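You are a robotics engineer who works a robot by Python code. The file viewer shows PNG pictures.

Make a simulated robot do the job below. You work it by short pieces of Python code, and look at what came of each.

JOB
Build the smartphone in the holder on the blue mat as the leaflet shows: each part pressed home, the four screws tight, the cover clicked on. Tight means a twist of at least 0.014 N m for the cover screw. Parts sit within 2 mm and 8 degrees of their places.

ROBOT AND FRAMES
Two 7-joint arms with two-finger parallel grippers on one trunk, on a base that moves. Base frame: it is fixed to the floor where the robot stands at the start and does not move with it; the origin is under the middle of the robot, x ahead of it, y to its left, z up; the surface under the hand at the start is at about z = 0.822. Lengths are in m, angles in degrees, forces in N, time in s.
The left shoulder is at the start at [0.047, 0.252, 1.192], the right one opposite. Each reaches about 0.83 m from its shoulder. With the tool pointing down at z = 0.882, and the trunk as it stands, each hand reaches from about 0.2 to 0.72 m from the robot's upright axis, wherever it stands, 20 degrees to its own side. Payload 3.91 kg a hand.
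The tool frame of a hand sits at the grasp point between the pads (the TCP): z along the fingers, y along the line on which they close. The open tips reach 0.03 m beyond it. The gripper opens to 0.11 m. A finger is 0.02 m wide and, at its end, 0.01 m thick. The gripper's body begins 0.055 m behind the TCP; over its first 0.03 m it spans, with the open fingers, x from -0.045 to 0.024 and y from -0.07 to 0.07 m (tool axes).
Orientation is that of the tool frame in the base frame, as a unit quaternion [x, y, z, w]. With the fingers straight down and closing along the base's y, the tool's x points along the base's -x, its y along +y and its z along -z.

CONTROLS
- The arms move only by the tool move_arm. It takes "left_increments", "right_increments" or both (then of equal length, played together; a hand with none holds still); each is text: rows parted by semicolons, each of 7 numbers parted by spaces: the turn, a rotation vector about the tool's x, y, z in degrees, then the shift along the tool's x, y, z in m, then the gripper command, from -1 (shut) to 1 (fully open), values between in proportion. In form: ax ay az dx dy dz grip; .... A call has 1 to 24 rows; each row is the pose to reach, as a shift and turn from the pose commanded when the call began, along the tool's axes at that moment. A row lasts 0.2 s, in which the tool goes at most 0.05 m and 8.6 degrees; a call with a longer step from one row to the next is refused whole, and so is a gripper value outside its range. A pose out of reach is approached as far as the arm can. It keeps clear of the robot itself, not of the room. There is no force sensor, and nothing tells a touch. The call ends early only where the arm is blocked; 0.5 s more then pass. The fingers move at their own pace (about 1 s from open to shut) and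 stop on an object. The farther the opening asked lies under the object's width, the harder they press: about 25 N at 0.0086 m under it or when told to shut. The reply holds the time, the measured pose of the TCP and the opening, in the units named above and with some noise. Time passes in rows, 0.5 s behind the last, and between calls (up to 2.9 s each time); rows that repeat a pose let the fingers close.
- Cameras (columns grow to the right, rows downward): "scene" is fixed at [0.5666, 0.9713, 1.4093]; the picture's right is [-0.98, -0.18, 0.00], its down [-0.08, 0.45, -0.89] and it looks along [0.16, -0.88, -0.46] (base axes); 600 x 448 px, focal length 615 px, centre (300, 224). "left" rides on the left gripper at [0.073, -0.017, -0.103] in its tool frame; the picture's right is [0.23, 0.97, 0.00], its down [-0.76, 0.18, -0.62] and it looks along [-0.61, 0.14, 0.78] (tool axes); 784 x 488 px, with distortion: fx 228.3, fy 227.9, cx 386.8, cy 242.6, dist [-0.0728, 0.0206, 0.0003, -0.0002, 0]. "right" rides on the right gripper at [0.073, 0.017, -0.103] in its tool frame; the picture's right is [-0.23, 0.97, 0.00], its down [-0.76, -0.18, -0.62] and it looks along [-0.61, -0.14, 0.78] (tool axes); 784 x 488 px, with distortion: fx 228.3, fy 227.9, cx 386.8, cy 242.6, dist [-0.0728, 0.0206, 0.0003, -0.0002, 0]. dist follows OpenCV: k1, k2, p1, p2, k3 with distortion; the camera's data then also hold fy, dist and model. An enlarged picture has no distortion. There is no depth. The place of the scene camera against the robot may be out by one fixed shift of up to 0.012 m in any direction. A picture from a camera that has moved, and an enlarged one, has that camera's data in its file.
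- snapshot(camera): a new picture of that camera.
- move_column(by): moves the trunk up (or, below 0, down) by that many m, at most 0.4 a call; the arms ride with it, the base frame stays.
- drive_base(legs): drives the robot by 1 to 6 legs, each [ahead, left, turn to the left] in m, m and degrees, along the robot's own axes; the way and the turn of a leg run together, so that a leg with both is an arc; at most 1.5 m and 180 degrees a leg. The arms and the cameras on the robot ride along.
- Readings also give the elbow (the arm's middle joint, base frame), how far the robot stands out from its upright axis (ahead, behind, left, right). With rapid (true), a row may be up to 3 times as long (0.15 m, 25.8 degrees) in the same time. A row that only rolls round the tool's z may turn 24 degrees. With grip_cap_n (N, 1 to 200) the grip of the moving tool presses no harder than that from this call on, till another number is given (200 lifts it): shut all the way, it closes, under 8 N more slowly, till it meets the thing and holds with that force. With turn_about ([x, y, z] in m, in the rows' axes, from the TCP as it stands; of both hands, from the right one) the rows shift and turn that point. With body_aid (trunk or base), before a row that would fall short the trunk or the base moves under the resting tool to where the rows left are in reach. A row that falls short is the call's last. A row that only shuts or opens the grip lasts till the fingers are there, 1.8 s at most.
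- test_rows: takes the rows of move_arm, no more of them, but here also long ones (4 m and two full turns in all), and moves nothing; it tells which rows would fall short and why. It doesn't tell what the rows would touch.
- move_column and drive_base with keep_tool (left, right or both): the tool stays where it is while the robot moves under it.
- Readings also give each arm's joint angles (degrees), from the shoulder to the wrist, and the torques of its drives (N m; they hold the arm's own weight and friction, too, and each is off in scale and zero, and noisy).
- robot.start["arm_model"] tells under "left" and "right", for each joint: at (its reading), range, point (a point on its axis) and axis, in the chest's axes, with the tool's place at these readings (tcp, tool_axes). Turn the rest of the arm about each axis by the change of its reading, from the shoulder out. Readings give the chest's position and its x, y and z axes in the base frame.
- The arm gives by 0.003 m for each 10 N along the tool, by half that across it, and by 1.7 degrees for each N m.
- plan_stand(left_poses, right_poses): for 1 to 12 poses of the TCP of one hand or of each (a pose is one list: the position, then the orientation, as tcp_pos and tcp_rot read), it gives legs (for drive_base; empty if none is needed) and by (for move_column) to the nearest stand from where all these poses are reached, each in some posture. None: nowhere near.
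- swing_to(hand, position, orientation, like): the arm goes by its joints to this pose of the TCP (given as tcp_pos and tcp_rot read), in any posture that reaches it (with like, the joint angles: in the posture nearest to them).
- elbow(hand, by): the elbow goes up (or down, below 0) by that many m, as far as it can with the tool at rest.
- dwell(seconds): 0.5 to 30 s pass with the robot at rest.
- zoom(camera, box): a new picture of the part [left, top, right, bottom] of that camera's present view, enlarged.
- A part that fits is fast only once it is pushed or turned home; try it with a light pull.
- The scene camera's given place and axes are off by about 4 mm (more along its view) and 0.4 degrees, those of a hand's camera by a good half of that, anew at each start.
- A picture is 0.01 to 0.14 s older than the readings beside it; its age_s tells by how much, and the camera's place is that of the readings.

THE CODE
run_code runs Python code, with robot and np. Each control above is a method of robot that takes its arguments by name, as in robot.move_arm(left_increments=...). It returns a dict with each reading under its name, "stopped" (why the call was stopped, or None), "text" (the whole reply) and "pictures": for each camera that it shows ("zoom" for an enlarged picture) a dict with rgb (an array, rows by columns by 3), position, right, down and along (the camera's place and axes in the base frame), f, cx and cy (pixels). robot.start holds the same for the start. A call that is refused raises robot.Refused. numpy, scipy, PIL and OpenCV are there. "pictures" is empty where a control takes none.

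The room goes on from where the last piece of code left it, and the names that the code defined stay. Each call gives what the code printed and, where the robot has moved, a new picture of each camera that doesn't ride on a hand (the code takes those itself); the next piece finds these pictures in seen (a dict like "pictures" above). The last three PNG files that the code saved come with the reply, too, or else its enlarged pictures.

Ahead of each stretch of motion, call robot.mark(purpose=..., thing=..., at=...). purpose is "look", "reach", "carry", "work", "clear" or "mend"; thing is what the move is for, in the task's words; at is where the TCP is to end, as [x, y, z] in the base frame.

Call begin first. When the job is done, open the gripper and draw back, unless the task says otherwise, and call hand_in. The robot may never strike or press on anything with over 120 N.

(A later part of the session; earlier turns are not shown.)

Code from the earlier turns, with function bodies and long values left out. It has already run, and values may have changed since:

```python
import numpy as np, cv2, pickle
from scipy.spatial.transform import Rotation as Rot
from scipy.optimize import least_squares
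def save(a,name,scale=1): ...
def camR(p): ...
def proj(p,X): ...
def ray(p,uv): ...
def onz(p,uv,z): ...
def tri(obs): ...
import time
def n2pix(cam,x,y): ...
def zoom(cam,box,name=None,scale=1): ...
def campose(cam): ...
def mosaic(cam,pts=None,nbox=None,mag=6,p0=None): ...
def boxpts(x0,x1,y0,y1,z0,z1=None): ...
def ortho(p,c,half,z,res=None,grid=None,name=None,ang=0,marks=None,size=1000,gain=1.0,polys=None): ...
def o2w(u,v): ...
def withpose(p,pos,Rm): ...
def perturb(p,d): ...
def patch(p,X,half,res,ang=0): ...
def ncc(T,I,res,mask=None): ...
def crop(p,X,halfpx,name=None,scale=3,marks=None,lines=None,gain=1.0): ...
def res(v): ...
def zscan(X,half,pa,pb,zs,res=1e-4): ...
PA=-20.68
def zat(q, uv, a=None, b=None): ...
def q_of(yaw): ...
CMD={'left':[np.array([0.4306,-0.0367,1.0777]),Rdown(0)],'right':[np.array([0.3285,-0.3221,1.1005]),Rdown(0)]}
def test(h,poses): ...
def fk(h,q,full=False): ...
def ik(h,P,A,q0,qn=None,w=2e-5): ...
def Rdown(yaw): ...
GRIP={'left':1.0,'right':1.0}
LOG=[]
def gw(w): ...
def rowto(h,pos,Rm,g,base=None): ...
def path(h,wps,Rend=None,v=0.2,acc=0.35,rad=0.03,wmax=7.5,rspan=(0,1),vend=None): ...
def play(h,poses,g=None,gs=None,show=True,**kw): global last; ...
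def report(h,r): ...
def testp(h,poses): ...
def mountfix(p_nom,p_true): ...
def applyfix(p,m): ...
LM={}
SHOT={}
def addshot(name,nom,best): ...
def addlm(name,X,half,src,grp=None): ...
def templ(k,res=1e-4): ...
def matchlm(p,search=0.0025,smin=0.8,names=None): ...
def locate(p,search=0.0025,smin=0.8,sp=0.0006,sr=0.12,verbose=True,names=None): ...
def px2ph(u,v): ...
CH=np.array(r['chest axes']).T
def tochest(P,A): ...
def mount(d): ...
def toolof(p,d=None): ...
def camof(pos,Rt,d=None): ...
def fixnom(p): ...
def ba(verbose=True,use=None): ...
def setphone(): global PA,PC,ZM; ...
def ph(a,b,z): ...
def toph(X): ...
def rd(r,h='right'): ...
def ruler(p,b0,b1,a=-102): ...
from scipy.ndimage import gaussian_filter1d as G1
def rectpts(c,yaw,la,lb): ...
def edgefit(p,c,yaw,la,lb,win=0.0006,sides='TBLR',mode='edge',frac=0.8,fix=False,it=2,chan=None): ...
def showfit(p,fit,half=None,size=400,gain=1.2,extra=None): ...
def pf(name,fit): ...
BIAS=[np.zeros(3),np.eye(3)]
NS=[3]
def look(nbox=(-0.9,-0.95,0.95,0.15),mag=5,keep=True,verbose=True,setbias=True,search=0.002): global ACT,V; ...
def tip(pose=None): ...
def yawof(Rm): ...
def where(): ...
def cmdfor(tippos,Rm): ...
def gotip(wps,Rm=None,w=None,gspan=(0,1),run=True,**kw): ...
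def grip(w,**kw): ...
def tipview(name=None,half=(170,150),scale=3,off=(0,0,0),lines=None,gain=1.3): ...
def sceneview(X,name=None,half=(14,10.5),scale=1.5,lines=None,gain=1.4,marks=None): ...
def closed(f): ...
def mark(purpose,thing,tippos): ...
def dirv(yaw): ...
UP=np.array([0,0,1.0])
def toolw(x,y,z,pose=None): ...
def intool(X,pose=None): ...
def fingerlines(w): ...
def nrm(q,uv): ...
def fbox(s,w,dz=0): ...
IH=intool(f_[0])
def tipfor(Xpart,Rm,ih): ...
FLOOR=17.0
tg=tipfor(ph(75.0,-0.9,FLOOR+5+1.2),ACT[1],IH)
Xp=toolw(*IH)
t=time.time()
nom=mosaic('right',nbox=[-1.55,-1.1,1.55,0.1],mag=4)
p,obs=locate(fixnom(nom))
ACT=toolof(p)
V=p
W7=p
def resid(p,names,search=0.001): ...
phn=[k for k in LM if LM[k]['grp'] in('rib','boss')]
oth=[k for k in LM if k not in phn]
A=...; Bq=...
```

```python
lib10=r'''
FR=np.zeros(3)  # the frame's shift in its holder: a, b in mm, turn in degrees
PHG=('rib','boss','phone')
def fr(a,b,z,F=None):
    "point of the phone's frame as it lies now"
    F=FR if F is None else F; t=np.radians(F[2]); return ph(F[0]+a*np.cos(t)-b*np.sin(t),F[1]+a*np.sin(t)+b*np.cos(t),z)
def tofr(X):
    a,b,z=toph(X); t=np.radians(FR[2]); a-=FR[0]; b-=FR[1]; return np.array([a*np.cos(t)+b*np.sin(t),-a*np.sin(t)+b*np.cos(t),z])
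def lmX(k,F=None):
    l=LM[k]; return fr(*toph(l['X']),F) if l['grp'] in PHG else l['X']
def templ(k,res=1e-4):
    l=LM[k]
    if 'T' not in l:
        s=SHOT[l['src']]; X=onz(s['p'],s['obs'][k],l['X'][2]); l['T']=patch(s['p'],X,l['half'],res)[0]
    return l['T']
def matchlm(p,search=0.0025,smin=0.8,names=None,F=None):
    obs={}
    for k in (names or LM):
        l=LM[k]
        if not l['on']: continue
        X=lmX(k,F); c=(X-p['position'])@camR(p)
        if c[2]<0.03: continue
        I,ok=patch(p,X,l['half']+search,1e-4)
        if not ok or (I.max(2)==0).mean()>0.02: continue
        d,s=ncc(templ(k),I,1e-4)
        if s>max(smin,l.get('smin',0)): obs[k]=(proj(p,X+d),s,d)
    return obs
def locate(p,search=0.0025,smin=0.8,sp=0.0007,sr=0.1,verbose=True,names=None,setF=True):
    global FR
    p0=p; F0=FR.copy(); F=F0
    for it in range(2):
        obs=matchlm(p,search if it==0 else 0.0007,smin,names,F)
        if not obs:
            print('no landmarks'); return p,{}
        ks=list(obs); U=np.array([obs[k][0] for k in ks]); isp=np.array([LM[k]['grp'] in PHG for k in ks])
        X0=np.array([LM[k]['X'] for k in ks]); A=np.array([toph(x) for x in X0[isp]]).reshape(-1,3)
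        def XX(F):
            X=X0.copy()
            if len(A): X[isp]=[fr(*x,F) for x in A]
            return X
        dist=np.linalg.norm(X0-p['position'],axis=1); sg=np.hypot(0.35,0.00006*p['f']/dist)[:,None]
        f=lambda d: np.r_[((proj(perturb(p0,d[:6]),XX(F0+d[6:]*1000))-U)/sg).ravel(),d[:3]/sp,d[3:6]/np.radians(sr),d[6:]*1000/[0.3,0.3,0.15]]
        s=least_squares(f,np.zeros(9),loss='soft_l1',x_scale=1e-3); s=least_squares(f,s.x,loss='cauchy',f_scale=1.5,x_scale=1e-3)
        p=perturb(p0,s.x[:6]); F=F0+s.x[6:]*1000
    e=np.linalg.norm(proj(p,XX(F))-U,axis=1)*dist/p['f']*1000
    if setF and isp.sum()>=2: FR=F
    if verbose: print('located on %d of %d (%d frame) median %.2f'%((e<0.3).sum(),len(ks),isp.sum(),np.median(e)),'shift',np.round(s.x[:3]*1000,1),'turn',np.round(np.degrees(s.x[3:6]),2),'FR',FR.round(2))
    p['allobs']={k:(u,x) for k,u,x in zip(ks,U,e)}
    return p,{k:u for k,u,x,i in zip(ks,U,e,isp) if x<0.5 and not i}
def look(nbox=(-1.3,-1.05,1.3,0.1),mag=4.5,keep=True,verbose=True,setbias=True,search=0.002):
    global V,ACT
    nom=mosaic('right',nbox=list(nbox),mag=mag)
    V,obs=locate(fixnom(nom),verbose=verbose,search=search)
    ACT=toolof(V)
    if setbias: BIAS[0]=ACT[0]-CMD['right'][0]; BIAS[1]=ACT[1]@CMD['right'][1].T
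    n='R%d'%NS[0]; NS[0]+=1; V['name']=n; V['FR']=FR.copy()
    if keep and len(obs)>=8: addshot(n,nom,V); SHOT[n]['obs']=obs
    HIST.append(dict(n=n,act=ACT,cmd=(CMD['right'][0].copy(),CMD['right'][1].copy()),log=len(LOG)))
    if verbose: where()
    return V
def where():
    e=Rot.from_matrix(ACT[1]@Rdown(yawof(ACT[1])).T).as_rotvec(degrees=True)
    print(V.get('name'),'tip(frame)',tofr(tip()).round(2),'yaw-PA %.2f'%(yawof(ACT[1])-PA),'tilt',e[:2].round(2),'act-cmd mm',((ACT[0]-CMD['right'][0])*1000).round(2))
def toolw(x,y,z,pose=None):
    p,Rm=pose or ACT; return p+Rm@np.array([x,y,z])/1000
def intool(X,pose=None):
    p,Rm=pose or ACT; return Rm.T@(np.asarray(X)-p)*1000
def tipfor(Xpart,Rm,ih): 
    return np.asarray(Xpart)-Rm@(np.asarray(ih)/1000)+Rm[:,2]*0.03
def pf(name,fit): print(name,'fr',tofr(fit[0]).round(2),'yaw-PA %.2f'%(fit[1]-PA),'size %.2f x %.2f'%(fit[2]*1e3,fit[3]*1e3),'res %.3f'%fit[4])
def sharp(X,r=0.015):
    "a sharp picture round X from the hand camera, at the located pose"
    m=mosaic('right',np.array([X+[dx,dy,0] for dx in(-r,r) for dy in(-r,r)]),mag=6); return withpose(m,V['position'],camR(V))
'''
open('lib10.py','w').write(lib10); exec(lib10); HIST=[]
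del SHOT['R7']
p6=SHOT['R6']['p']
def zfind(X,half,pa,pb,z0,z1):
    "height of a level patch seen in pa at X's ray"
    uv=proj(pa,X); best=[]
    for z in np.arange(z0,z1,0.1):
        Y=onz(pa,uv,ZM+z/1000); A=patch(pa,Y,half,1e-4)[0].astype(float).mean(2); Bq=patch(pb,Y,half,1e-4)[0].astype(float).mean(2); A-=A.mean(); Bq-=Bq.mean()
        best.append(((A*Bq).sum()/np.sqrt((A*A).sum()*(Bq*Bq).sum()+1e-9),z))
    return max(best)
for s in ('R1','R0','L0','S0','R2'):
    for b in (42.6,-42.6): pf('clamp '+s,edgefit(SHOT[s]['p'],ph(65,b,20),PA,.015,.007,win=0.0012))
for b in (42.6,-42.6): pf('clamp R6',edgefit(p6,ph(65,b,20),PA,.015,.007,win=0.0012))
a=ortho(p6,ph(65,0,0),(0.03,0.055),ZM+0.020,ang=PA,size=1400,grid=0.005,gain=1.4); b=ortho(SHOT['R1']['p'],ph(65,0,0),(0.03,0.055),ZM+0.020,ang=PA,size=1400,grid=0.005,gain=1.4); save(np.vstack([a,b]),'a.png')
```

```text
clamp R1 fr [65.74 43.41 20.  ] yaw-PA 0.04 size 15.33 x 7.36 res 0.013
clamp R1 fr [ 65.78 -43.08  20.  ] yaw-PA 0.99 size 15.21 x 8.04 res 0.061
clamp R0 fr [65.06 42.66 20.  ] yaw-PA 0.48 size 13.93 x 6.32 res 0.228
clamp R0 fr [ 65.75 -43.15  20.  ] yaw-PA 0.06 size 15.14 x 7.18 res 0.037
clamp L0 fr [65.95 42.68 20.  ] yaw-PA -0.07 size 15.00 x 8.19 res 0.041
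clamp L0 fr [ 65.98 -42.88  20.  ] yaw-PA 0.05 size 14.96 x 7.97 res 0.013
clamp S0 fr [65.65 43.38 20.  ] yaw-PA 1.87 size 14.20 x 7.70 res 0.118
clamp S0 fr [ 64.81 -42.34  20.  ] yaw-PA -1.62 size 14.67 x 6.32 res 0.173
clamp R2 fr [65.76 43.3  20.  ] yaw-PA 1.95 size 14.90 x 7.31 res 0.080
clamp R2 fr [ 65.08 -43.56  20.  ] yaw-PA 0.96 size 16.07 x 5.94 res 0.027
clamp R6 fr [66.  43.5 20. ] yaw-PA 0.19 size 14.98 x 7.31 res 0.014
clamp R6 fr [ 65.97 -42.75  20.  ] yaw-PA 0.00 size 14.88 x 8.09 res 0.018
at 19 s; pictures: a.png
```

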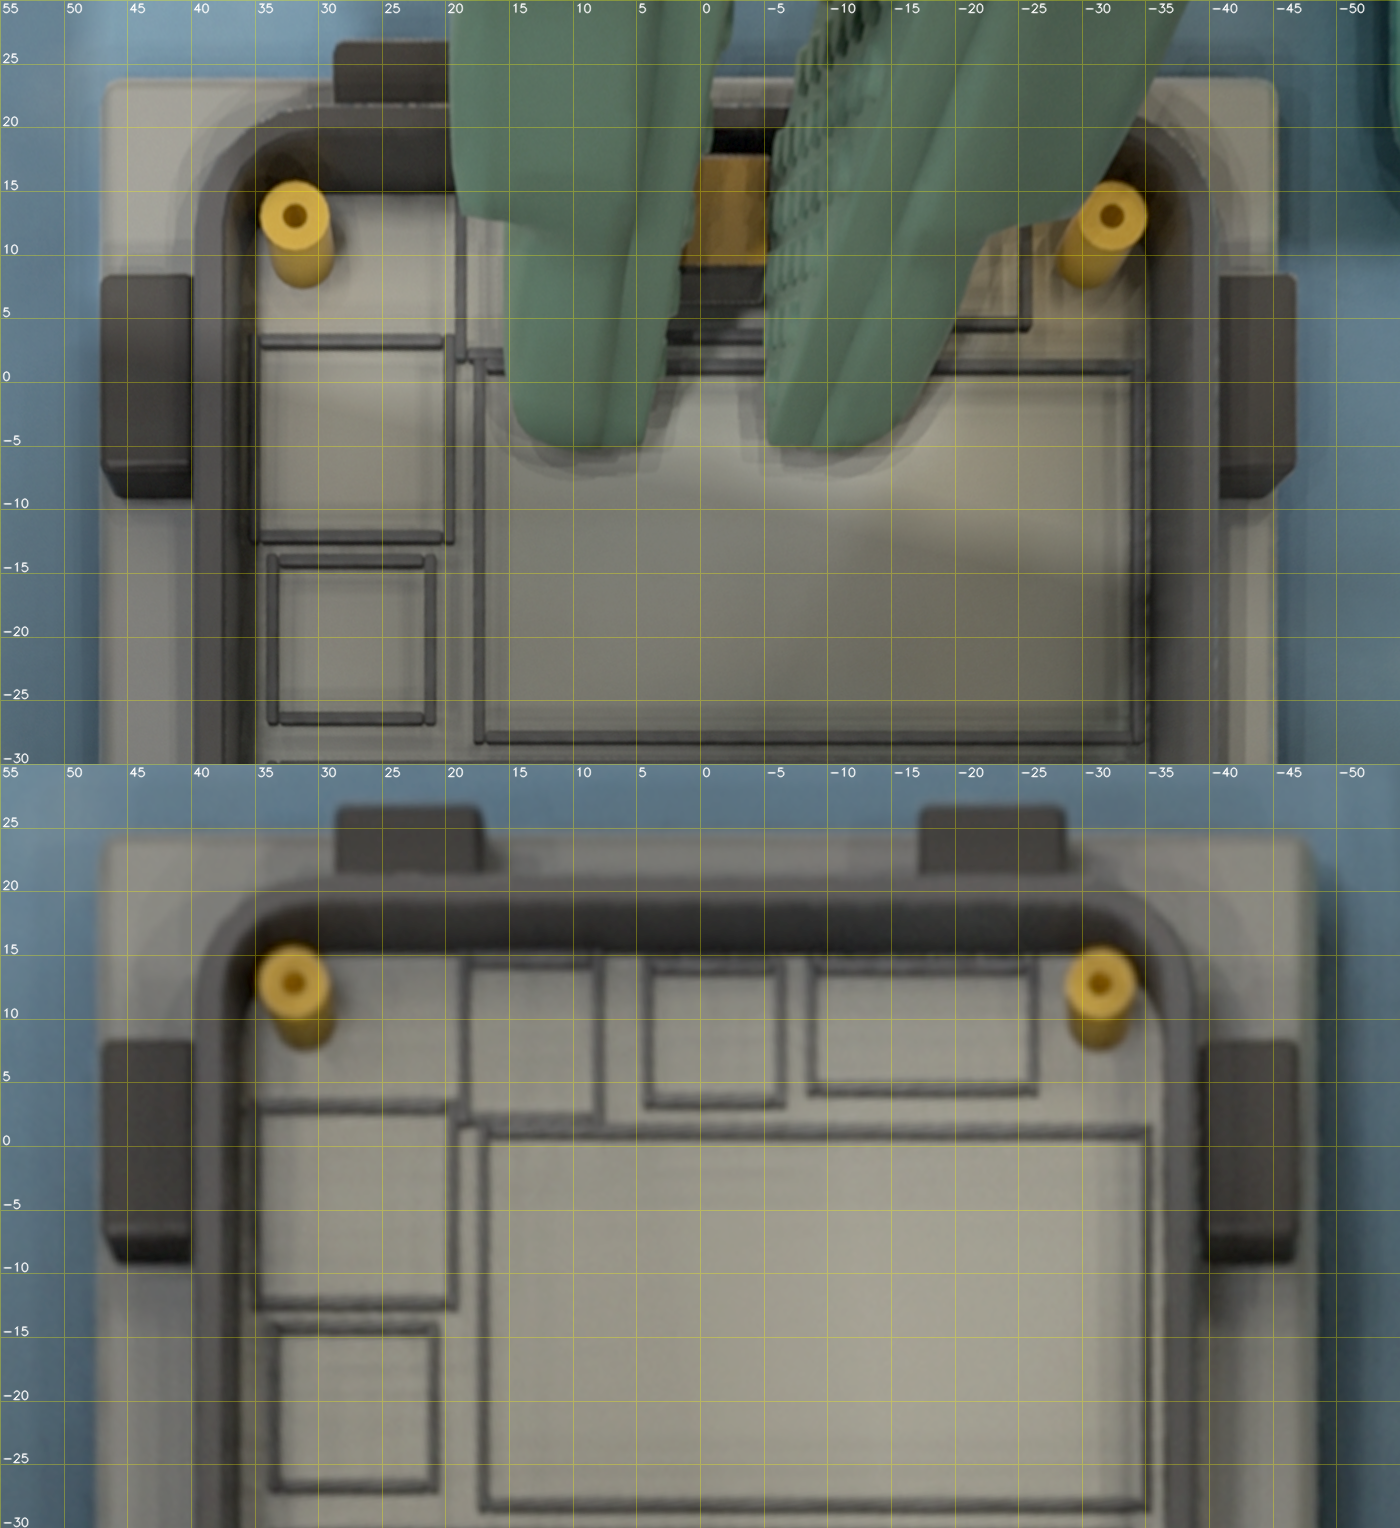

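```python
def addnow(name,X,half,p,grp=None,smin=0.0):
    "landmark from a located picture; frame landmarks are stored at the frame's first place"
    T_=patch(p,X,half,1e-4)[0]
    X0=ph(*tofr(X)) if grp in PHG else np.array(X)
    LM[name]=dict(X=X0,half=half,src=None,grp=grp,on=True,T=T_,smin=smin)
FR=np.zeros(3); p6,_=locate(p6,setF=False)
for i,(a,b) in enumerate([(39.3,21.3),(38,33.7),(53,34),(68.5,33),(37,-33.5),(67.5,-33.5)]): addnow('ribb%d'%i,ph(a,b,17.4),0.003,p6,'rib')
for i,(a,b) in enumerate([(73,46.5),(73,-46.3)]): addnow('clamp%d'%i,ph(a,b,20.0),0.002,p6,None,0.92)
look(); Xp=toolw(*IH); print('part',tofr(Xp))
sp=sharp(Xp); f_=edgefit(sp,Xp,yawof(ACT[1]),.0081,.0081,chan=[1,0.3,-1.3],sides='TBR',fix=True); pf('orange',f_); print(intool(f_[0]))
mark('work','orange-topped module (step 2)',tip()-UP*0.0012)
tg=tipfor(fr(75.0,-0.9,21.3),ACT[1],IH); gotip([tg],v=0.02,acc=0.05)
look(); Xp=toolw(*IH); print('part',tofr(Xp))
sp=sharp(Xp); f_=edgefit(sp,Xp,yawof(ACT[1]),.0081,.0081,chan=[1,0.3,-1.3],sides='TBR',fix=True); pf('orange',f_); print(intool(f_[0]))
crop(sp,Xp,(150,120),'a.png',scale=3.5,gain=1.6);
```

```text
located on 15 of 15 (6 frame) median 0.05 shift [-0.  -0.1 -0. ] turn [0.04 0.01 0.01] FR [0. 0. 0.]
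located on 24 of 24 (10 frame) median 0.05 shift [-1.2  0.7 -0.4] turn [ 0.01  0.1  -0.01] FR [-0.2   0.21  0.07]
R8 tip(frame) [68.84 -1.38 19.04] yaw-PA -0.05 tilt [ 0.13 -0.01] act-cmd mm [ 1.29  0.54 -0.47]
part [75.0451 -1.3998 23.2137]
orange fr [75.06 -1.54 23.21] yaw-PA -0.44 size 8.10 x 8.10 res 0.019
[-6.2106 -0.1447 25.8214]
t 19.2 tcp [ 0.4826 -0.2267  0.8701] -cmd mm [2.3 1.1 1.7] rot err [ 0.08 -0.06  0.02] w 0.0078 q [80.7, 63.8, -75.7, 108.0, -106.2, 81.8, -115.5] elb [0.2448, -0.4176, 1.1125] chest [0.0688, 0.121, 1.1997]
located on 24 of 24 (10 frame) median 0.05 shift [-1.1  0.7 -0.3] turn [ 0.    0.13 -0.02] FR [-0.22  0.23  0.09]
R9 tip(frame) [68.84 -1.38 19.02] yaw-PA -0.03 tilt [ 0.12 -0.07] act-cmd mm [1.11 0.1  1.42]
part [75.0357 -1.4036 23.1998]
orange fr [74.97 -1.52 23.2 ] yaw-PA 0.23 size 8.10 x 8.10 res 0.015
[-6.1321 -0.1213 25.8214]
at 19 s; pictures: scene, a.png
```

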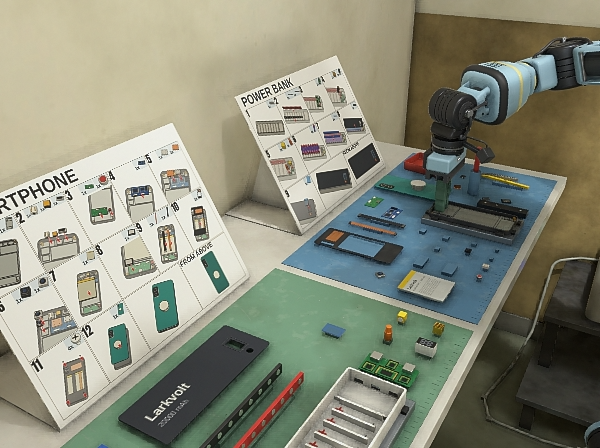

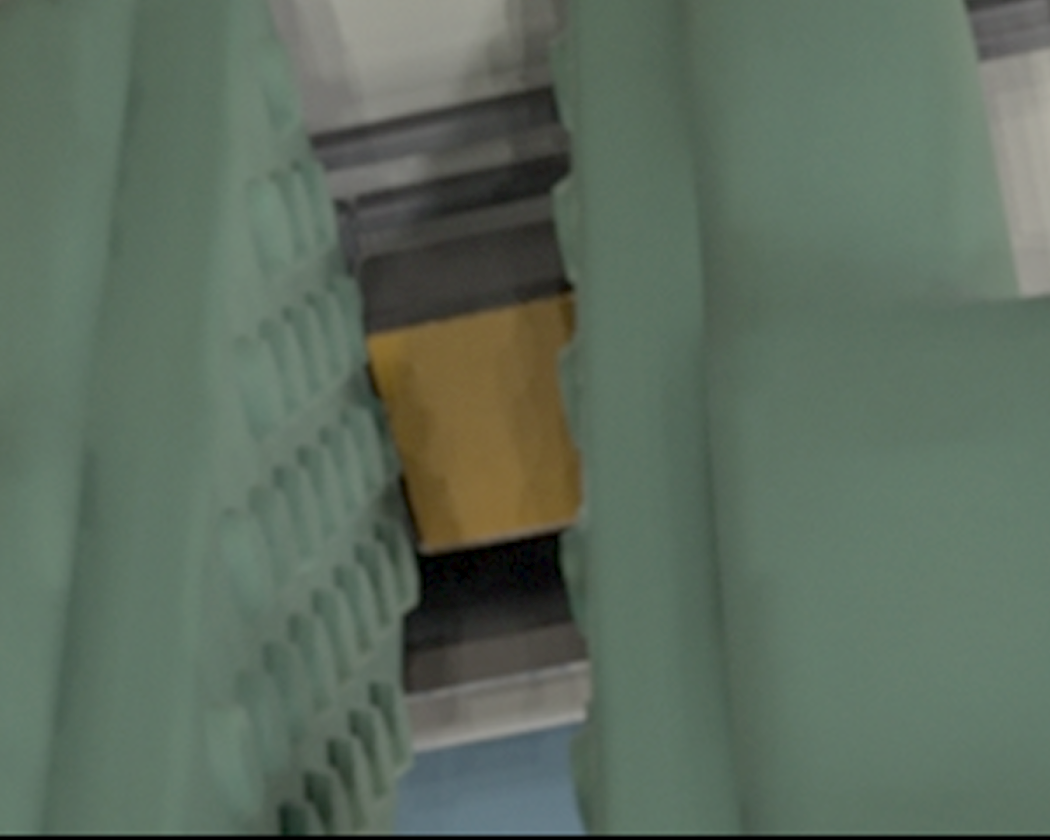

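```python
for L_ in LOG[-4:]: print(L_['r']['clock'],L_['r']['right_joint torques'],L_['r']['right_joint angles'],L_['r']['right_width'])
def jac(q):
    p0,a0=fk('right',q); J=[]
    for i in range(7):
        d=np.zeros(7); d[i]=0.01; p,a=fk('right',np.array(q)+d); J.append(np.r_[CH@(p-p0),CH@Rot.from_matrix(a@a0.T).as_rotvec()]/np.radians(0.01))
    return np.array(J).T
J=jac(last['right_joint angles']); print(J)
def wrench(i,j):
    dt=np.array(LOG[j]['r']['right_joint torques'])-LOG[i]['r']['right_joint torques']; J=jac(LOG[j]['r']['right_joint angles'])
    return np.linalg.lstsq(J[:3].T,dt,rcond=None)[0]
print(wrench(-3,-2),wrench(-2,-1))
print(last['text'])
```

```text
15.1 [14.56, 1.29, 7.83, 2.56, 0.12, -0.05, 0.11] [83.6, 35.2, -82.5, 111.1, -113.7, 90.1, -110.3] 0.0078
17.8 [12.23, 5.3, 8.09, 1.48, 0.02, -0.08, 0.08] [81.0, 63.7, -75.6, 107.9, -105.9, 82.1, -115.6] 0.0078
18.7 [11.8, 4.29, 7.37, 1.57, 0.16, -0.05, 0.06] [80.8, 63.7, -75.7, 107.9, -106.2, 81.9, -115.5] 0.0078
19.2 [9.44, 5.26, 6.57, 1.55, 0.27, 0.1, 0.02] [80.7, 63.8, -75.7, 108.0, -106.2, 81.8, -115.5] 0.0078
[[ 0.322  -0.083   0.2675 -0.1537 -0.1301 -0.1372  0.    ]
 [ 0.0003 -0.5008  0.0368  0.2972  0.1357 -0.1315  0.    ]
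 [ 0.3922  0.0481  0.3148  0.0816  0.0006 -0.0002 -0.    ]
 [ 0.0017 -0.5003  0.3839  0.293   0.7143 -0.6922 -0.001 ]
 [-1.     -0.0002 -0.8964 -0.1092  0.6855  0.7217  0.0028]
 [-0.0007 -0.8659 -0.2215  0.9499 -0.1415  0.0026 -1.    ]]
[ 0.4459  1.4428 -2.0586] [-2.5652 -1.2824 -2.3656]
clock: 19.2
left_tcp_pos: [0.3303, 0.5096, 1.0583]
left_tcp_rot: [-0.13, 0.992, 0.0, -0.003]
left_width: 0.11
left_joint angles: [123.9, 93.1, -90.0, 138.3, -80.5, 99.4, -119.3]
left_joint torques: [5.54, -2.68, 7.44, -0.27, -0.09, 0.16, -0.08]
left_elbow: [0.0997, 0.7085, 1.1957]
right_tcp_pos: [0.4826, -0.2267, 0.8701]
right_tcp_rot: [0.18, 0.984, 0.002, 0.0]
right_width: 0.0078
right_joint angles: [80.7, 63.8, -75.7, 108.0, -106.2, 81.8, -115.5]
right_joint torques: [9.44, 5.26, 6.57, 1.55, 0.27, 0.1, 0.02]
right_elbow: [0.2448, -0.4176, 1.1125]
right joints allow a turn about the tool's z of: [290.0, -50.0]
trunk travel left (down, up): [-0.449, 0.065]
robot x, y, heading: [0.0389, 0.1201, 0.1]
stands out: [0.492, 0.28, 0.654, 0.61]
chest position: [0.0688, 0.121, 1.1997]
chest axes: [[0.9356, 0.0016, -0.3531], [-0.0018, 1.0, -0.0001], [0.3531, 0.0007, 0.9356]]
at 19 s; pictures: none, as the robot has not moved
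```

```python
def nudge(d,v=0.015,show=True,**kw):
    "moves the commanded pose by d (world, m)"
    return play('right',path('right',[CMD['right'][0]+np.asarray(d)],v=v,acc=0.05),show=show,**kw)
nudge(-UP*0.002); print(last['right_joint torques'],wrench(-3,-1))
look(setbias=False); Xp=toolw(*IH); print('part',tofr(Xp))
sp=sharp(Xp); f_=edgefit(sp,Xp,yawof(ACT[1]),.0081,.0081,chan=[1,0.3,-1.3],sides='TBR',fix=True); pf('orange',f_); print(intool(f_[0]))
crop(sp,Xp,(150,120),'a.png',scale=3.5,gain=1.6); sceneview(Xp,'b.png',half=(18,13),scale=1.3);
```

```text
t 19.8 tcp [ 0.4825 -0.2267  0.87  ] -cmd mm [2.2 1.1 3.6] rot err [-0.05 -0.15  0.02] w 0.0078 q [80.7, 63.8, -75.7, 108.0, -106.3, 81.7, -115.5] elb [0.2422, -0.4156, 1.1132] chest [0.0685, 0.1212, 1.1998]
[7.73, 3.96, 5.11, 0.32, 0.2, -0.14, 0.07] [  1.0982  -0.4249 -10.0431]
located on 23 of 24 (10 frame) median 0.05 shift [-0.6 -0.7 -0.5] turn [ 0.07 -0.05 -0.01] FR [-0.28  0.26  0.08]
R10 tip(frame) [68.84 -1.38 18.98] yaw-PA -0.01 tilt [ 0.1 -0.2] act-cmd mm [1.   0.15 3.38]
part [75.032  -1.4028 23.1694]
orange fr [75.01 -1.52 23.17] yaw-PA -0.24 size 8.10 x 8.10 res 0.014
[-6.1786 -0.1125 25.8213]
at 20 s; pictures: scene, a.png, b.png
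```

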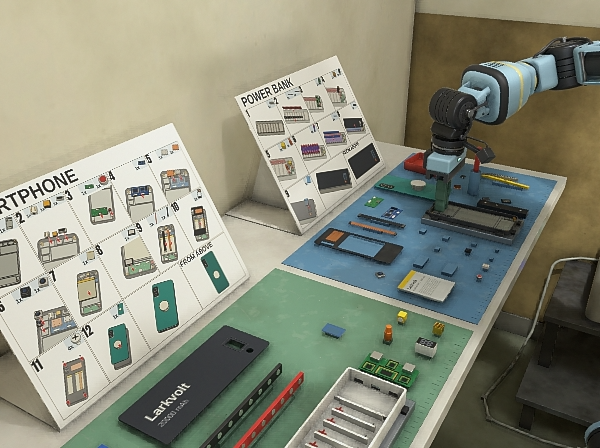

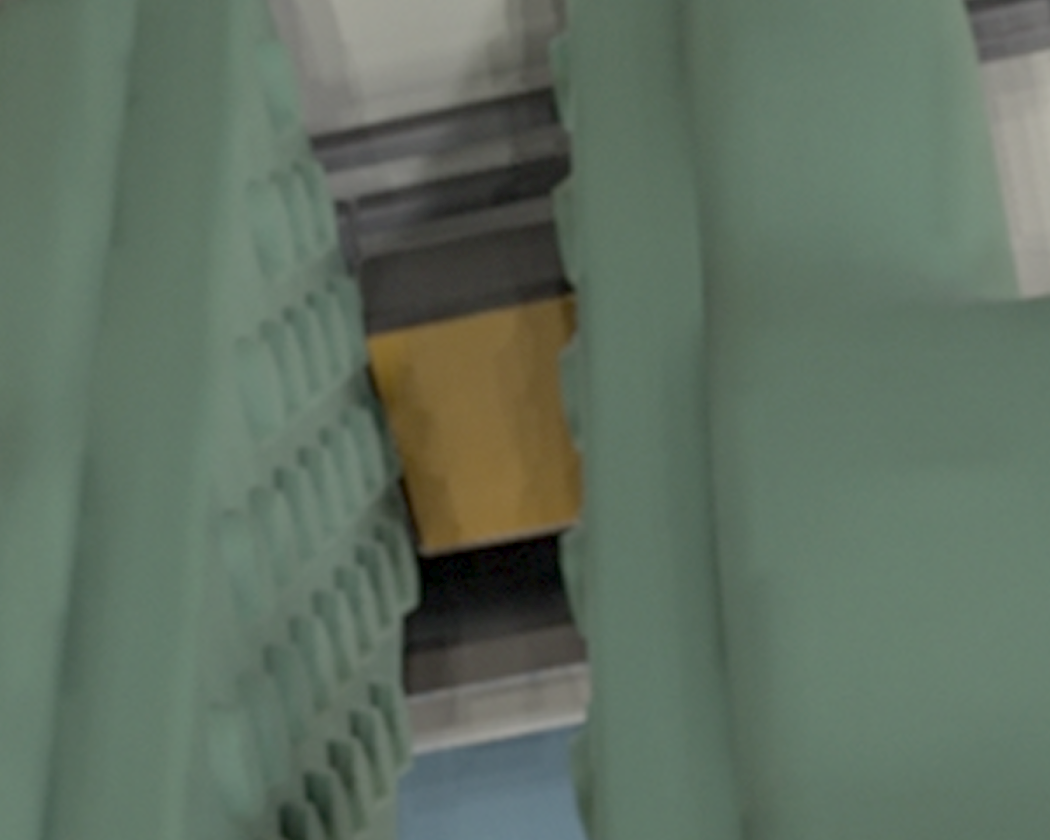

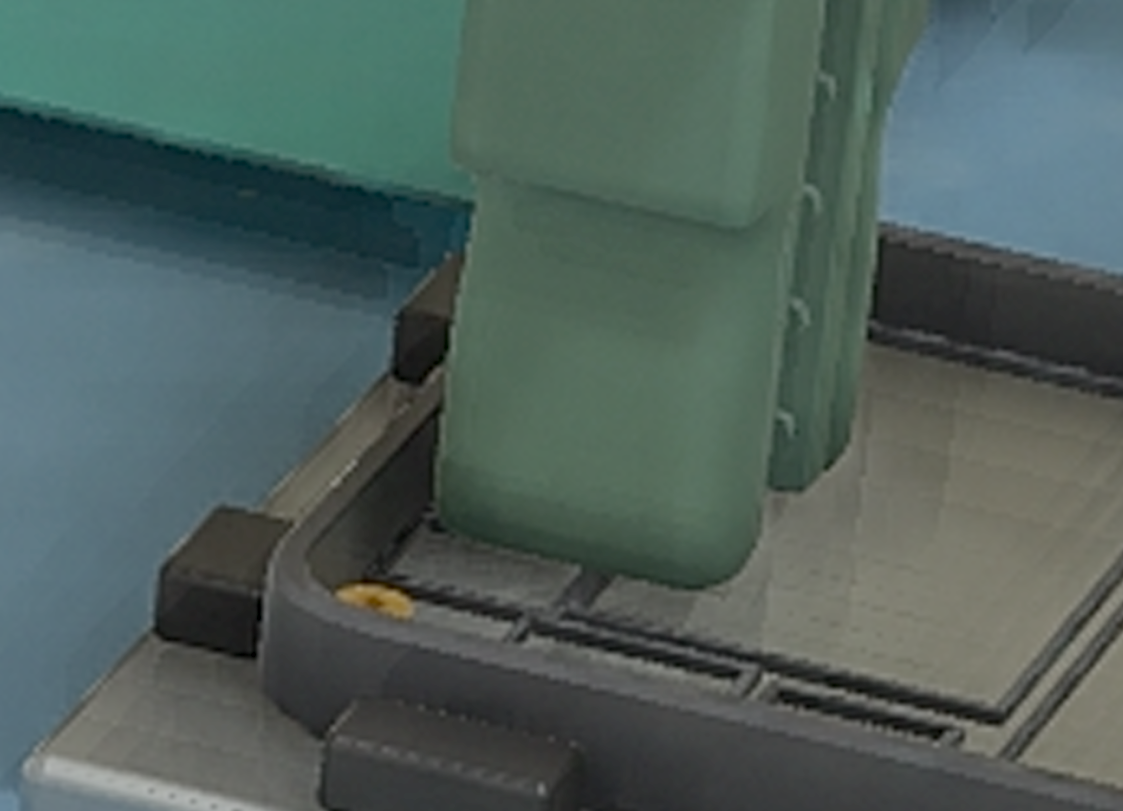

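```python
p0,R0_=CMD['right']
play('right',[(p0+UP*0.0015,R0_),(p0+UP*0.0015,R0_),(p0+UP*0.0015,R0_)],gs=[-1,gw(0.013),gw(0.013)]); print(last['right_joint torques'])
look(setbias=False)
sp=sharp(Xp)
for z in (23.2,22.0):
    f_=edgefit(sp,fr(75,-1.2,z),PA,.0081,.0081,chan=[1,0.3,-1.3],win=0.001,fix=True); pf('orange',f_)
crop(sp,Xp,(150,120),'a.png',scale=3.5,gain=1.6);
```

```text
t 20.7 tcp [ 0.4811 -0.2271  0.8697] -cmd mm [0.8 0.7 1.8] rot err [-0.   -0.51  0.02] w 0.0129 q [80.6, 63.9, -75.6, 108.3, -106.5, 81.5, -115.3] elb [0.2422, -0.4156, 1.1132] chest [0.0687, 0.1213, 1.1997]
[8.83, 6.16, 5.77, 0.75, 0.14, 0.29, 0.04]
located on 23 of 23 (9 frame) median 0.06 shift [-0.3 -0.7  0.1] turn [-0.04  0.1  -0.04] FR [-0.34 -0.35 -0.05]
R11 tip(frame) [68.66  0.4  19.04] yaw-PA 0.03 tilt [ 0.12 -0.45] act-cmd mm [1.   1.18 1.94]
orange fr [74.79 -0.84 23.2 ] yaw-PA 2.50 size 8.10 x 8.10 res 0.082
orange fr [75.54 -1.   22.  ] yaw-PA 2.48 size 8.10 x 8.10 res 0.044
at 21 s; pictures: scene, a.png
```

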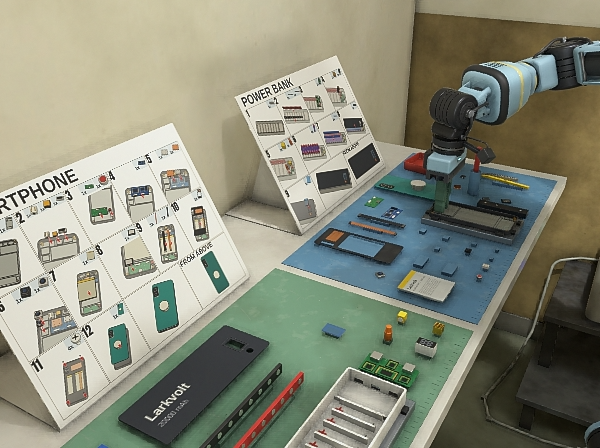

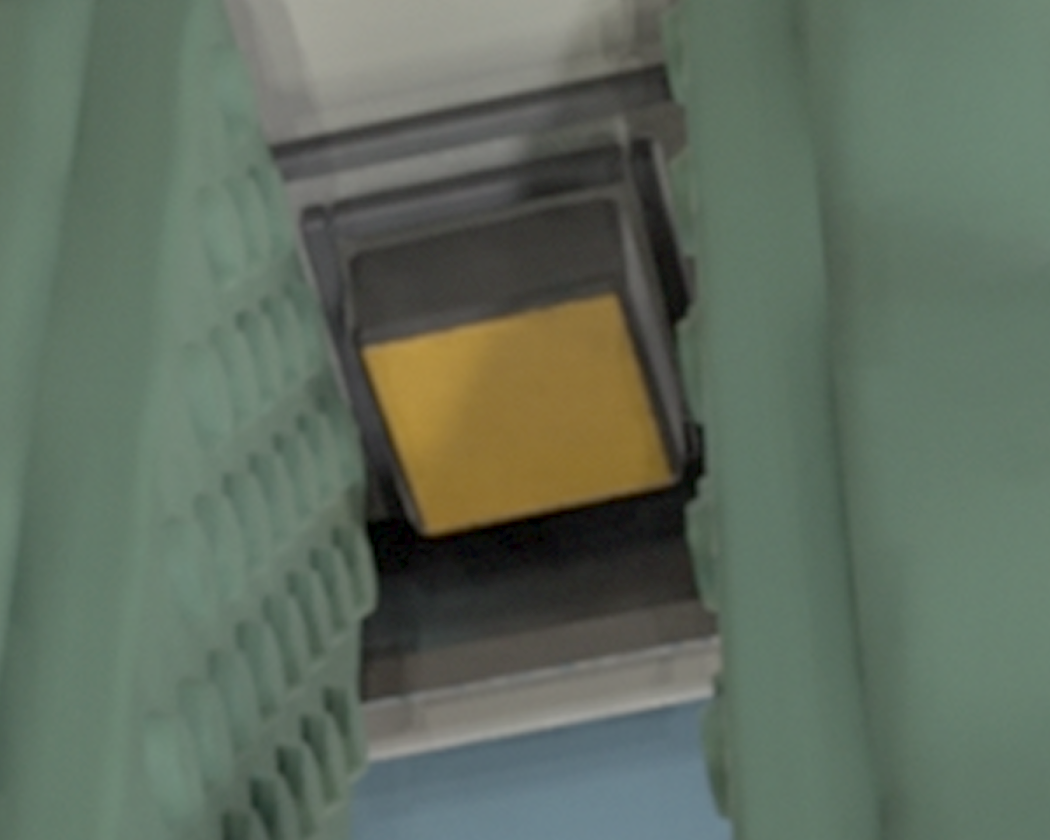

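```python
def profile(p,f,ts,n=9):
    "mean brightness along ts; f(t,s) gives world points, s in -1..1"
    P=np.array([[f(t,s) for t in ts] for s in np.linspace(-1,1,n)]); uv=proj(p,P).astype(np.float32)
    return cv2.remap(p['rgb'].astype(np.float32).mean(2),uv[...,0],uv[...,1],cv2.INTER_CUBIC).mean(0)
def band(p,f,t0,half=1.5):
    ts=np.arange(t0-half,t0+half,0.02); g=profile(p,f,ts); d=G1(g,3,order=1); i,j=d.argmin(),d.argmax(); return ts[i].round(2),ts[j].round(2),(ts[j]-ts[i]).round(2)
sp2=sharp(fr(50,15,17),0.022); print('cam',tofr(V['position']))
print('main left rib',band(sp2,lambda t,s: fr(48+3*s,t,17.4),17.4))
print('main bottom rib',band(sp2,lambda t,s: fr(t,5+5*s,17.4),37.8,1.2))
print('camS top rib',band(sp2,lambda t,s: fr(t,26+3*s,17.4),69.4))
print('camB bottom rib',band(sp2,lambda t,s: fr(t,27+3*s,17.4),39.2))
S=SHOT['S0']['p']; print('scene',toph(S['position']))
print('scene main right rib',band(S,lambda t,s: ph(52+8*s,t,17.4),-34.3,3))
print('scene green right rib',band(S,lambda t,s: ph(-62+8*s,t,17.4),-23.5,3))
print('scene main left rib',band(S,lambda t,s: ph(45+4*s,t,17.4),17.3,3))
R2p=SHOT['R2']['p']; print('R2',toph(R2p['position']))
print('R2 green right rib',band(R2p,lambda t,s: ph(-71+3*s,t,17.4),-23.5,2))
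print('R2 ear right rib',band(R2p,lambda t,s: ph(75+2*s,t,17.4),-26.2,1.5))
crop(sp2,fr(60,22,17),(150,130),'a.png',scale=3.5,gain=1.5);
```

```text
cam [ -5.0765  16.5056 149.2986]
main left rib (np.float64(16.86), np.float64(17.86), np.float64(1.0))
main bottom rib (np.float64(37.28), np.float64(38.52), np.float64(1.24))
camS top rib (np.float64(68.82), np.float64(70.28), np.float64(1.46))
camB bottom rib (np.float64(38.8), np.float64(40.04), np.float64(1.24))
scene [-273.8924 1155.4515  595.3611]
scene main right rib (np.float64(-36.24), np.float64(-34.18), np.float64(2.06))
scene green right rib (np.float64(-25.66), np.float64(-23.6), np.float64(2.06))
scene main left rib (np.float64(19.64), np.float64(18.3), np.float64(-1.34))
R2 [-102.7861  176.8088  239.4118]
R2 green right rib (np.float64(-24.98), np.float64(-24.08), np.float64(0.9))
R2 ear right rib (np.float64(-26.58), np.float64(-25.68), np.float64(0.9))
at 21 s; pictures: a.png
```

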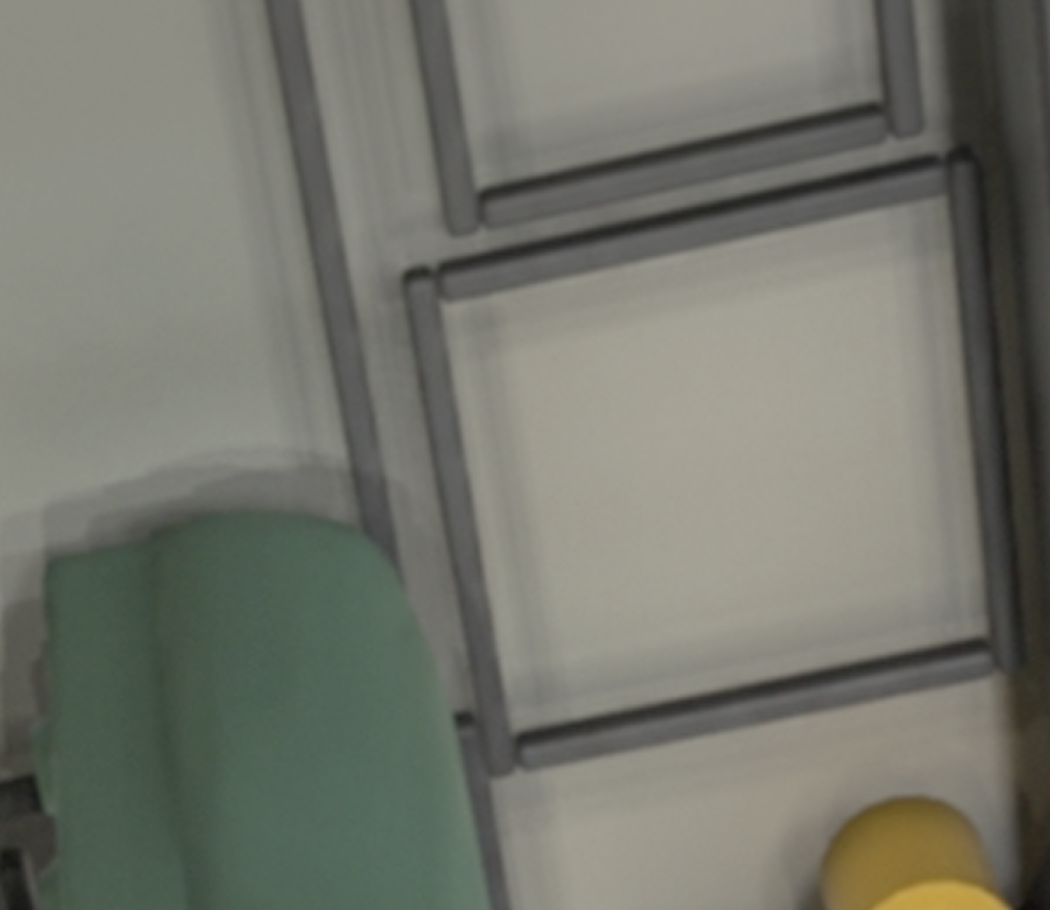

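```python
FLOOR=17.4; DT=0.4
BIAS[0]=np.array([0.0011,0.0005,-0.0016]); BIAS[1]=Rot.from_rotvec([0,0,0]).as_matrix()@BIAS[1]
t0=tip()
ps,gs=gotip([t0+UP*0.006,fr(70.3,-0.9,30.5)],PA,v=0.04,acc=0.06,run=False)
gs=[GRIP['right']]*(len(ps)-1)+[gw(0.0)]
mark('work','orange-topped module (step 2)',fr(70.3,-0.9,22))
play('right',ps+[ps[-1]],gs=gs+[gs[-1]])
look()
q=sceneview(fr(75,-0.9,21),'b.png',half=(12,9),scale=2,gain=1.7)
for z in (22.2,22.7,23.2):
    pf('S',edgefit(q,fr(75,-1,z),PA,.0081,.0081,chan=[1,0.3,-1.3],win=0.001,fix=True))
tipview('a.png');
```

```text
t 22.1 tcp [ 0.4825 -0.2298  0.8821] -cmd mm [ 1.  -0.9 -0.8] rot err [-0.1   0.16  0.1 ] w 0.0 q [81.7, 64.2, -74.9, 108.7, -105.2, 83.4, -115.5] elb [0.2402, -0.4155, 1.116] chest [0.069, 0.121, 1.1997]
located on 30 of 30 (11 frame) median 0.05 shift [-0.9  0.6 -0.9] turn [ 0.03  0.   -0.05] FR [-0.38 -0.31 -0.09]
R12 tip(frame) [69.27 -1.07 31.17] yaw-PA 0.05 tilt [0.06 0.07] act-cmd mm [ 0.06  0.68 -0.93]
S fr [75.42 -1.08 22.2 ] yaw-PA 1.09 size 8.10 x 8.10 res 0.068
S fr [75.1  -0.15 22.7 ] yaw-PA 2.06 size 8.10 x 8.10 res 0.049
S fr [74.81  0.02 23.2 ] yaw-PA 1.17 size 8.10 x 8.10 res 0.066
at 22 s; pictures: scene, b.png, a.png
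```

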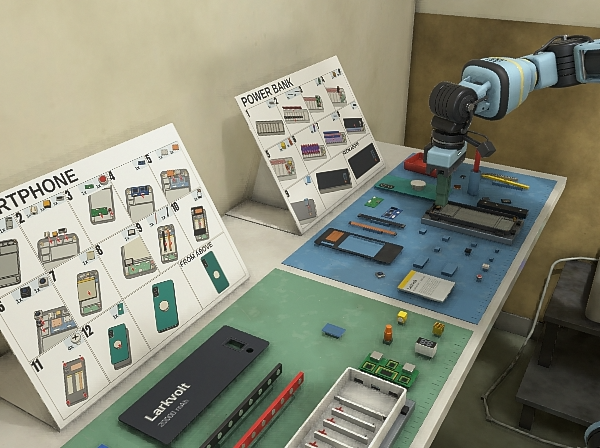

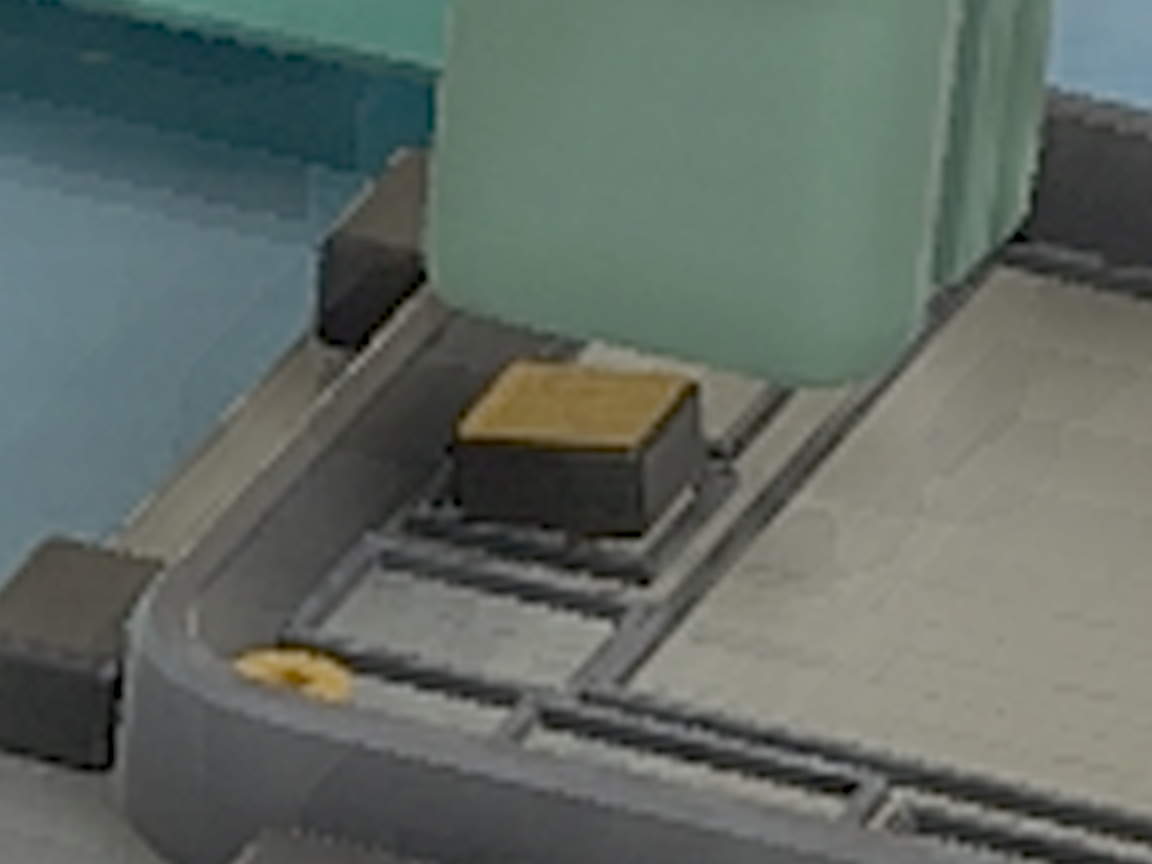

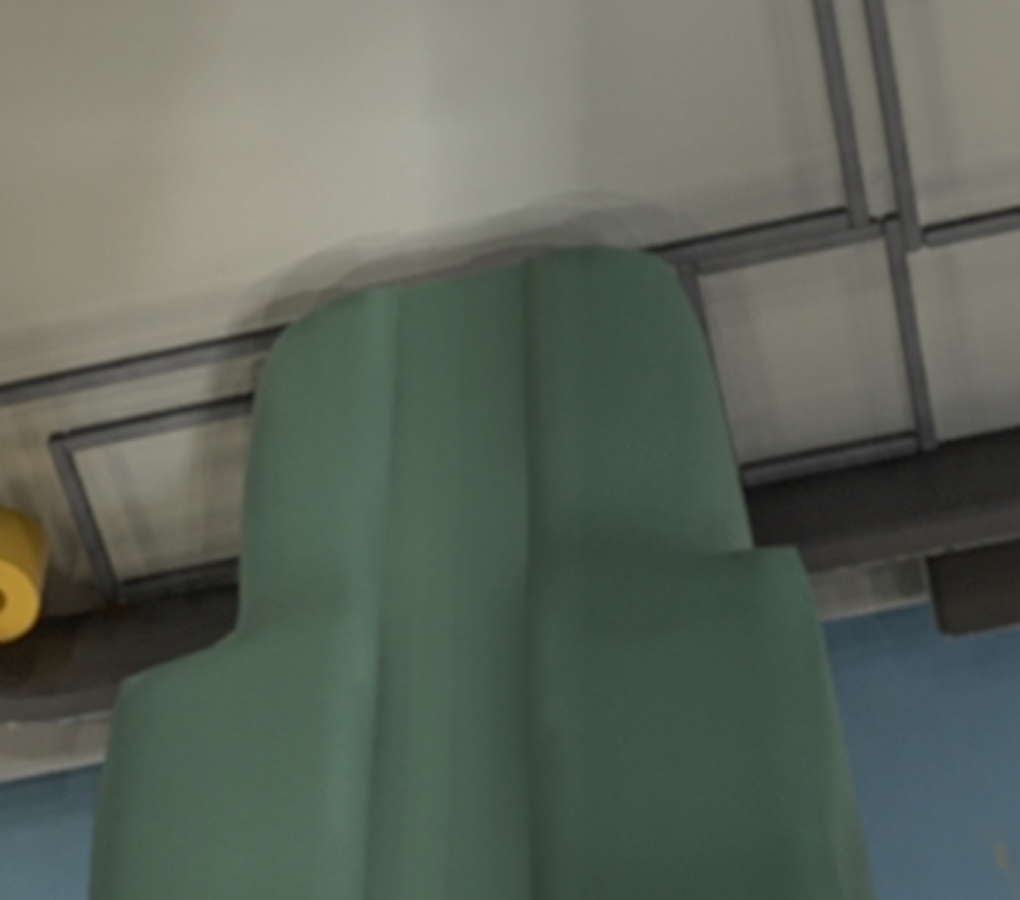

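```python
BIAS[0]=np.array([0.0008,0.0006,-0.00047])
ps,gs=gotip([fr(70.3,-1.3,25.5),fr(70.3,-1.3,24.0)],PA,v=0.02,acc=0.05,run=False)
p1,R1_=ps[-1]
ps+=[(p1+ph(0,0.4*k,-0.5*k)-ph(0,0,0),R1_) for k in (1,2,3)]
play('right',ps); print(last['right_joint torques'])
look(setbias=False)
q=sceneview(fr(75,-0.9,21),'b.png',half=(12,9),scale=2,gain=1.7)
```

```text
t 23.9 tcp [ 0.4818 -0.2285  0.8734] -cmd mm [-0.2 -0.3 -0.4] rot err [-0.06  0.11  0.15] w 0.0 q [81.0, 63.8, -75.2, 108.1, -105.9, 82.6, -115.6] elb [0.2424, -0.416, 1.1142] chest [0.0688, 0.1209, 1.1997]
[11.44, 4.52, 7.58, 0.9, 0.15, -0.1, 0.02]
located on 28 of 29 (11 frame) median 0.05 shift [ 0.5 -0.4  0.3] turn [ 0.08 -0.02 -0.02] FR [-0.41 -0.12 -0.01]
R13 tip(frame) [69.67 -0.93 23.49] yaw-PA 0.05 tilt [ 0.03 -0.01] act-cmd mm [-0.01  0.31  0.52]
at 24 s; pictures: scene, b.png
```

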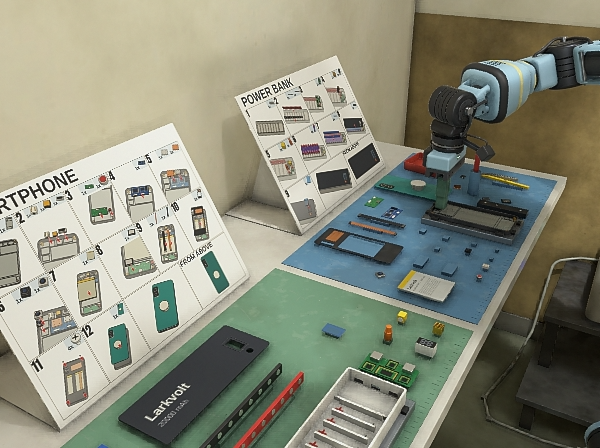

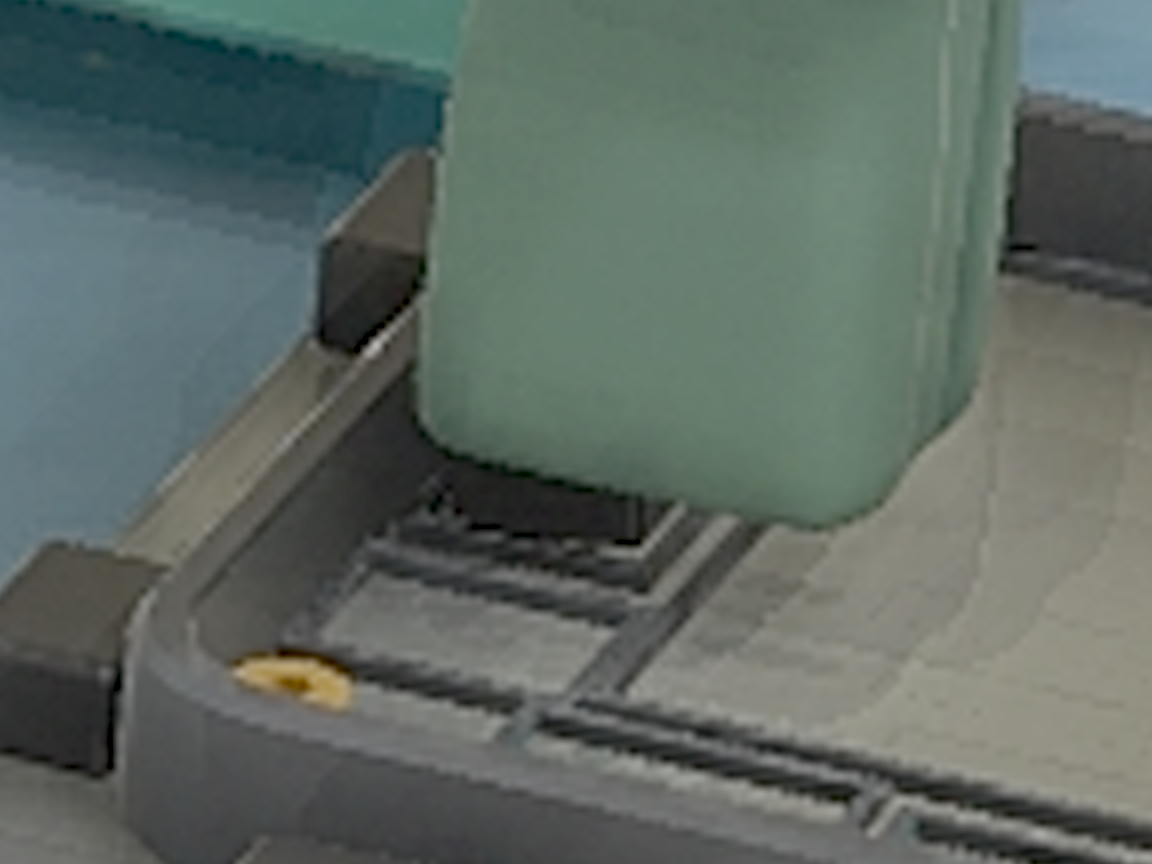

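```python
def onb(q,uv,b):
    o=tofr(q['position']); d=tofr(q['position']+ray(q,uv))-o; return o+(b-o[1])/d[1]*d
def ona(q,uv,a):
    o=tofr(q['position']); d=tofr(q['position']+ray(q,uv))-o; return o+(a-o[0])/d[0]*d
def boxlines(c,yaw,la,lb,h):
    t=rectpts(c,yaw,la,lb); b=t-UP*h; return [closed(t),closed(b)]+[[t[i],b[i]] for i in range(4)]
FRn=FR.copy(); FR=SHOT['R12']['p']['FR'].copy()
for uv in [(640,537),(640,451),(455,440),(457,510)]: print(uv,onb(q,uv,3.3))
FR=SHOT['R11']['p']['FR'].copy()
q11=crop(sp,Xp,(150,120),scale=3.5)
print('cam',tofr(q11['position']))
for uv in [(347,247),(617,187)]: print(uv,[tofr(onz(q11,uv,ZM+z/1000)).round(2) for z in (17.4,18.6)])
for uv in [(362,348),(614,292),(424,535),(675,481)]: print(uv,[tofr(onz(q11,uv,ZM+z/1000)).round(2) for z in (22.2,23.4)])
L=[closed(rectpts(fr(75,-.93,18.6),PA,.0096,.0096)),closed(rectpts(fr(75,-.93,18.6),PA,.0116,.0116))]
crop(sp,Xp,(90,80),'a.png',scale=6,gain=2.0,lines=L)
FR=FRn
sceneview(fr(75,-0.9,21),'b.png',half=(8,6),scale=3,gain=2.2,lines=[closed(rectpts(fr(75,-.93,18.6),PA,.0096,.0096))]);
```

```text
(640, 537) [70.4538  3.3    18.9878]
(640, 451) [70.8944  3.3    23.094 ]
(455, 440) [79.2185  3.3    21.5569]
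(457, 510) [78.7779  3.3    18.2247]
cam [ -5.0765  16.5056 149.2986]
(347, 247) [array([70.97, -5.52, 17.4 ]), array([70.28, -5.32, 18.6 ])]
(617, 187) [array([70.82,  3.3 , 17.4 ]), array([70.13,  3.42, 18.6 ])]
(362, 348) [array([71.83, -5.16, 22.2 ]), array([71.1 , -4.95, 23.4 ])]
(614, 292) [array([71.66,  2.9 , 22.2 ]), array([70.93,  3.03, 23.4 ])]
(424, 535) [array([79.1 , -4.95, 22.2 ]), array([78.3 , -4.74, 23.4 ])]
(675, 481) [array([78.93,  3.3 , 22.2 ]), array([78.13,  3.42, 23.4 ])]
at 24 s; pictures: a.png, b.png
```

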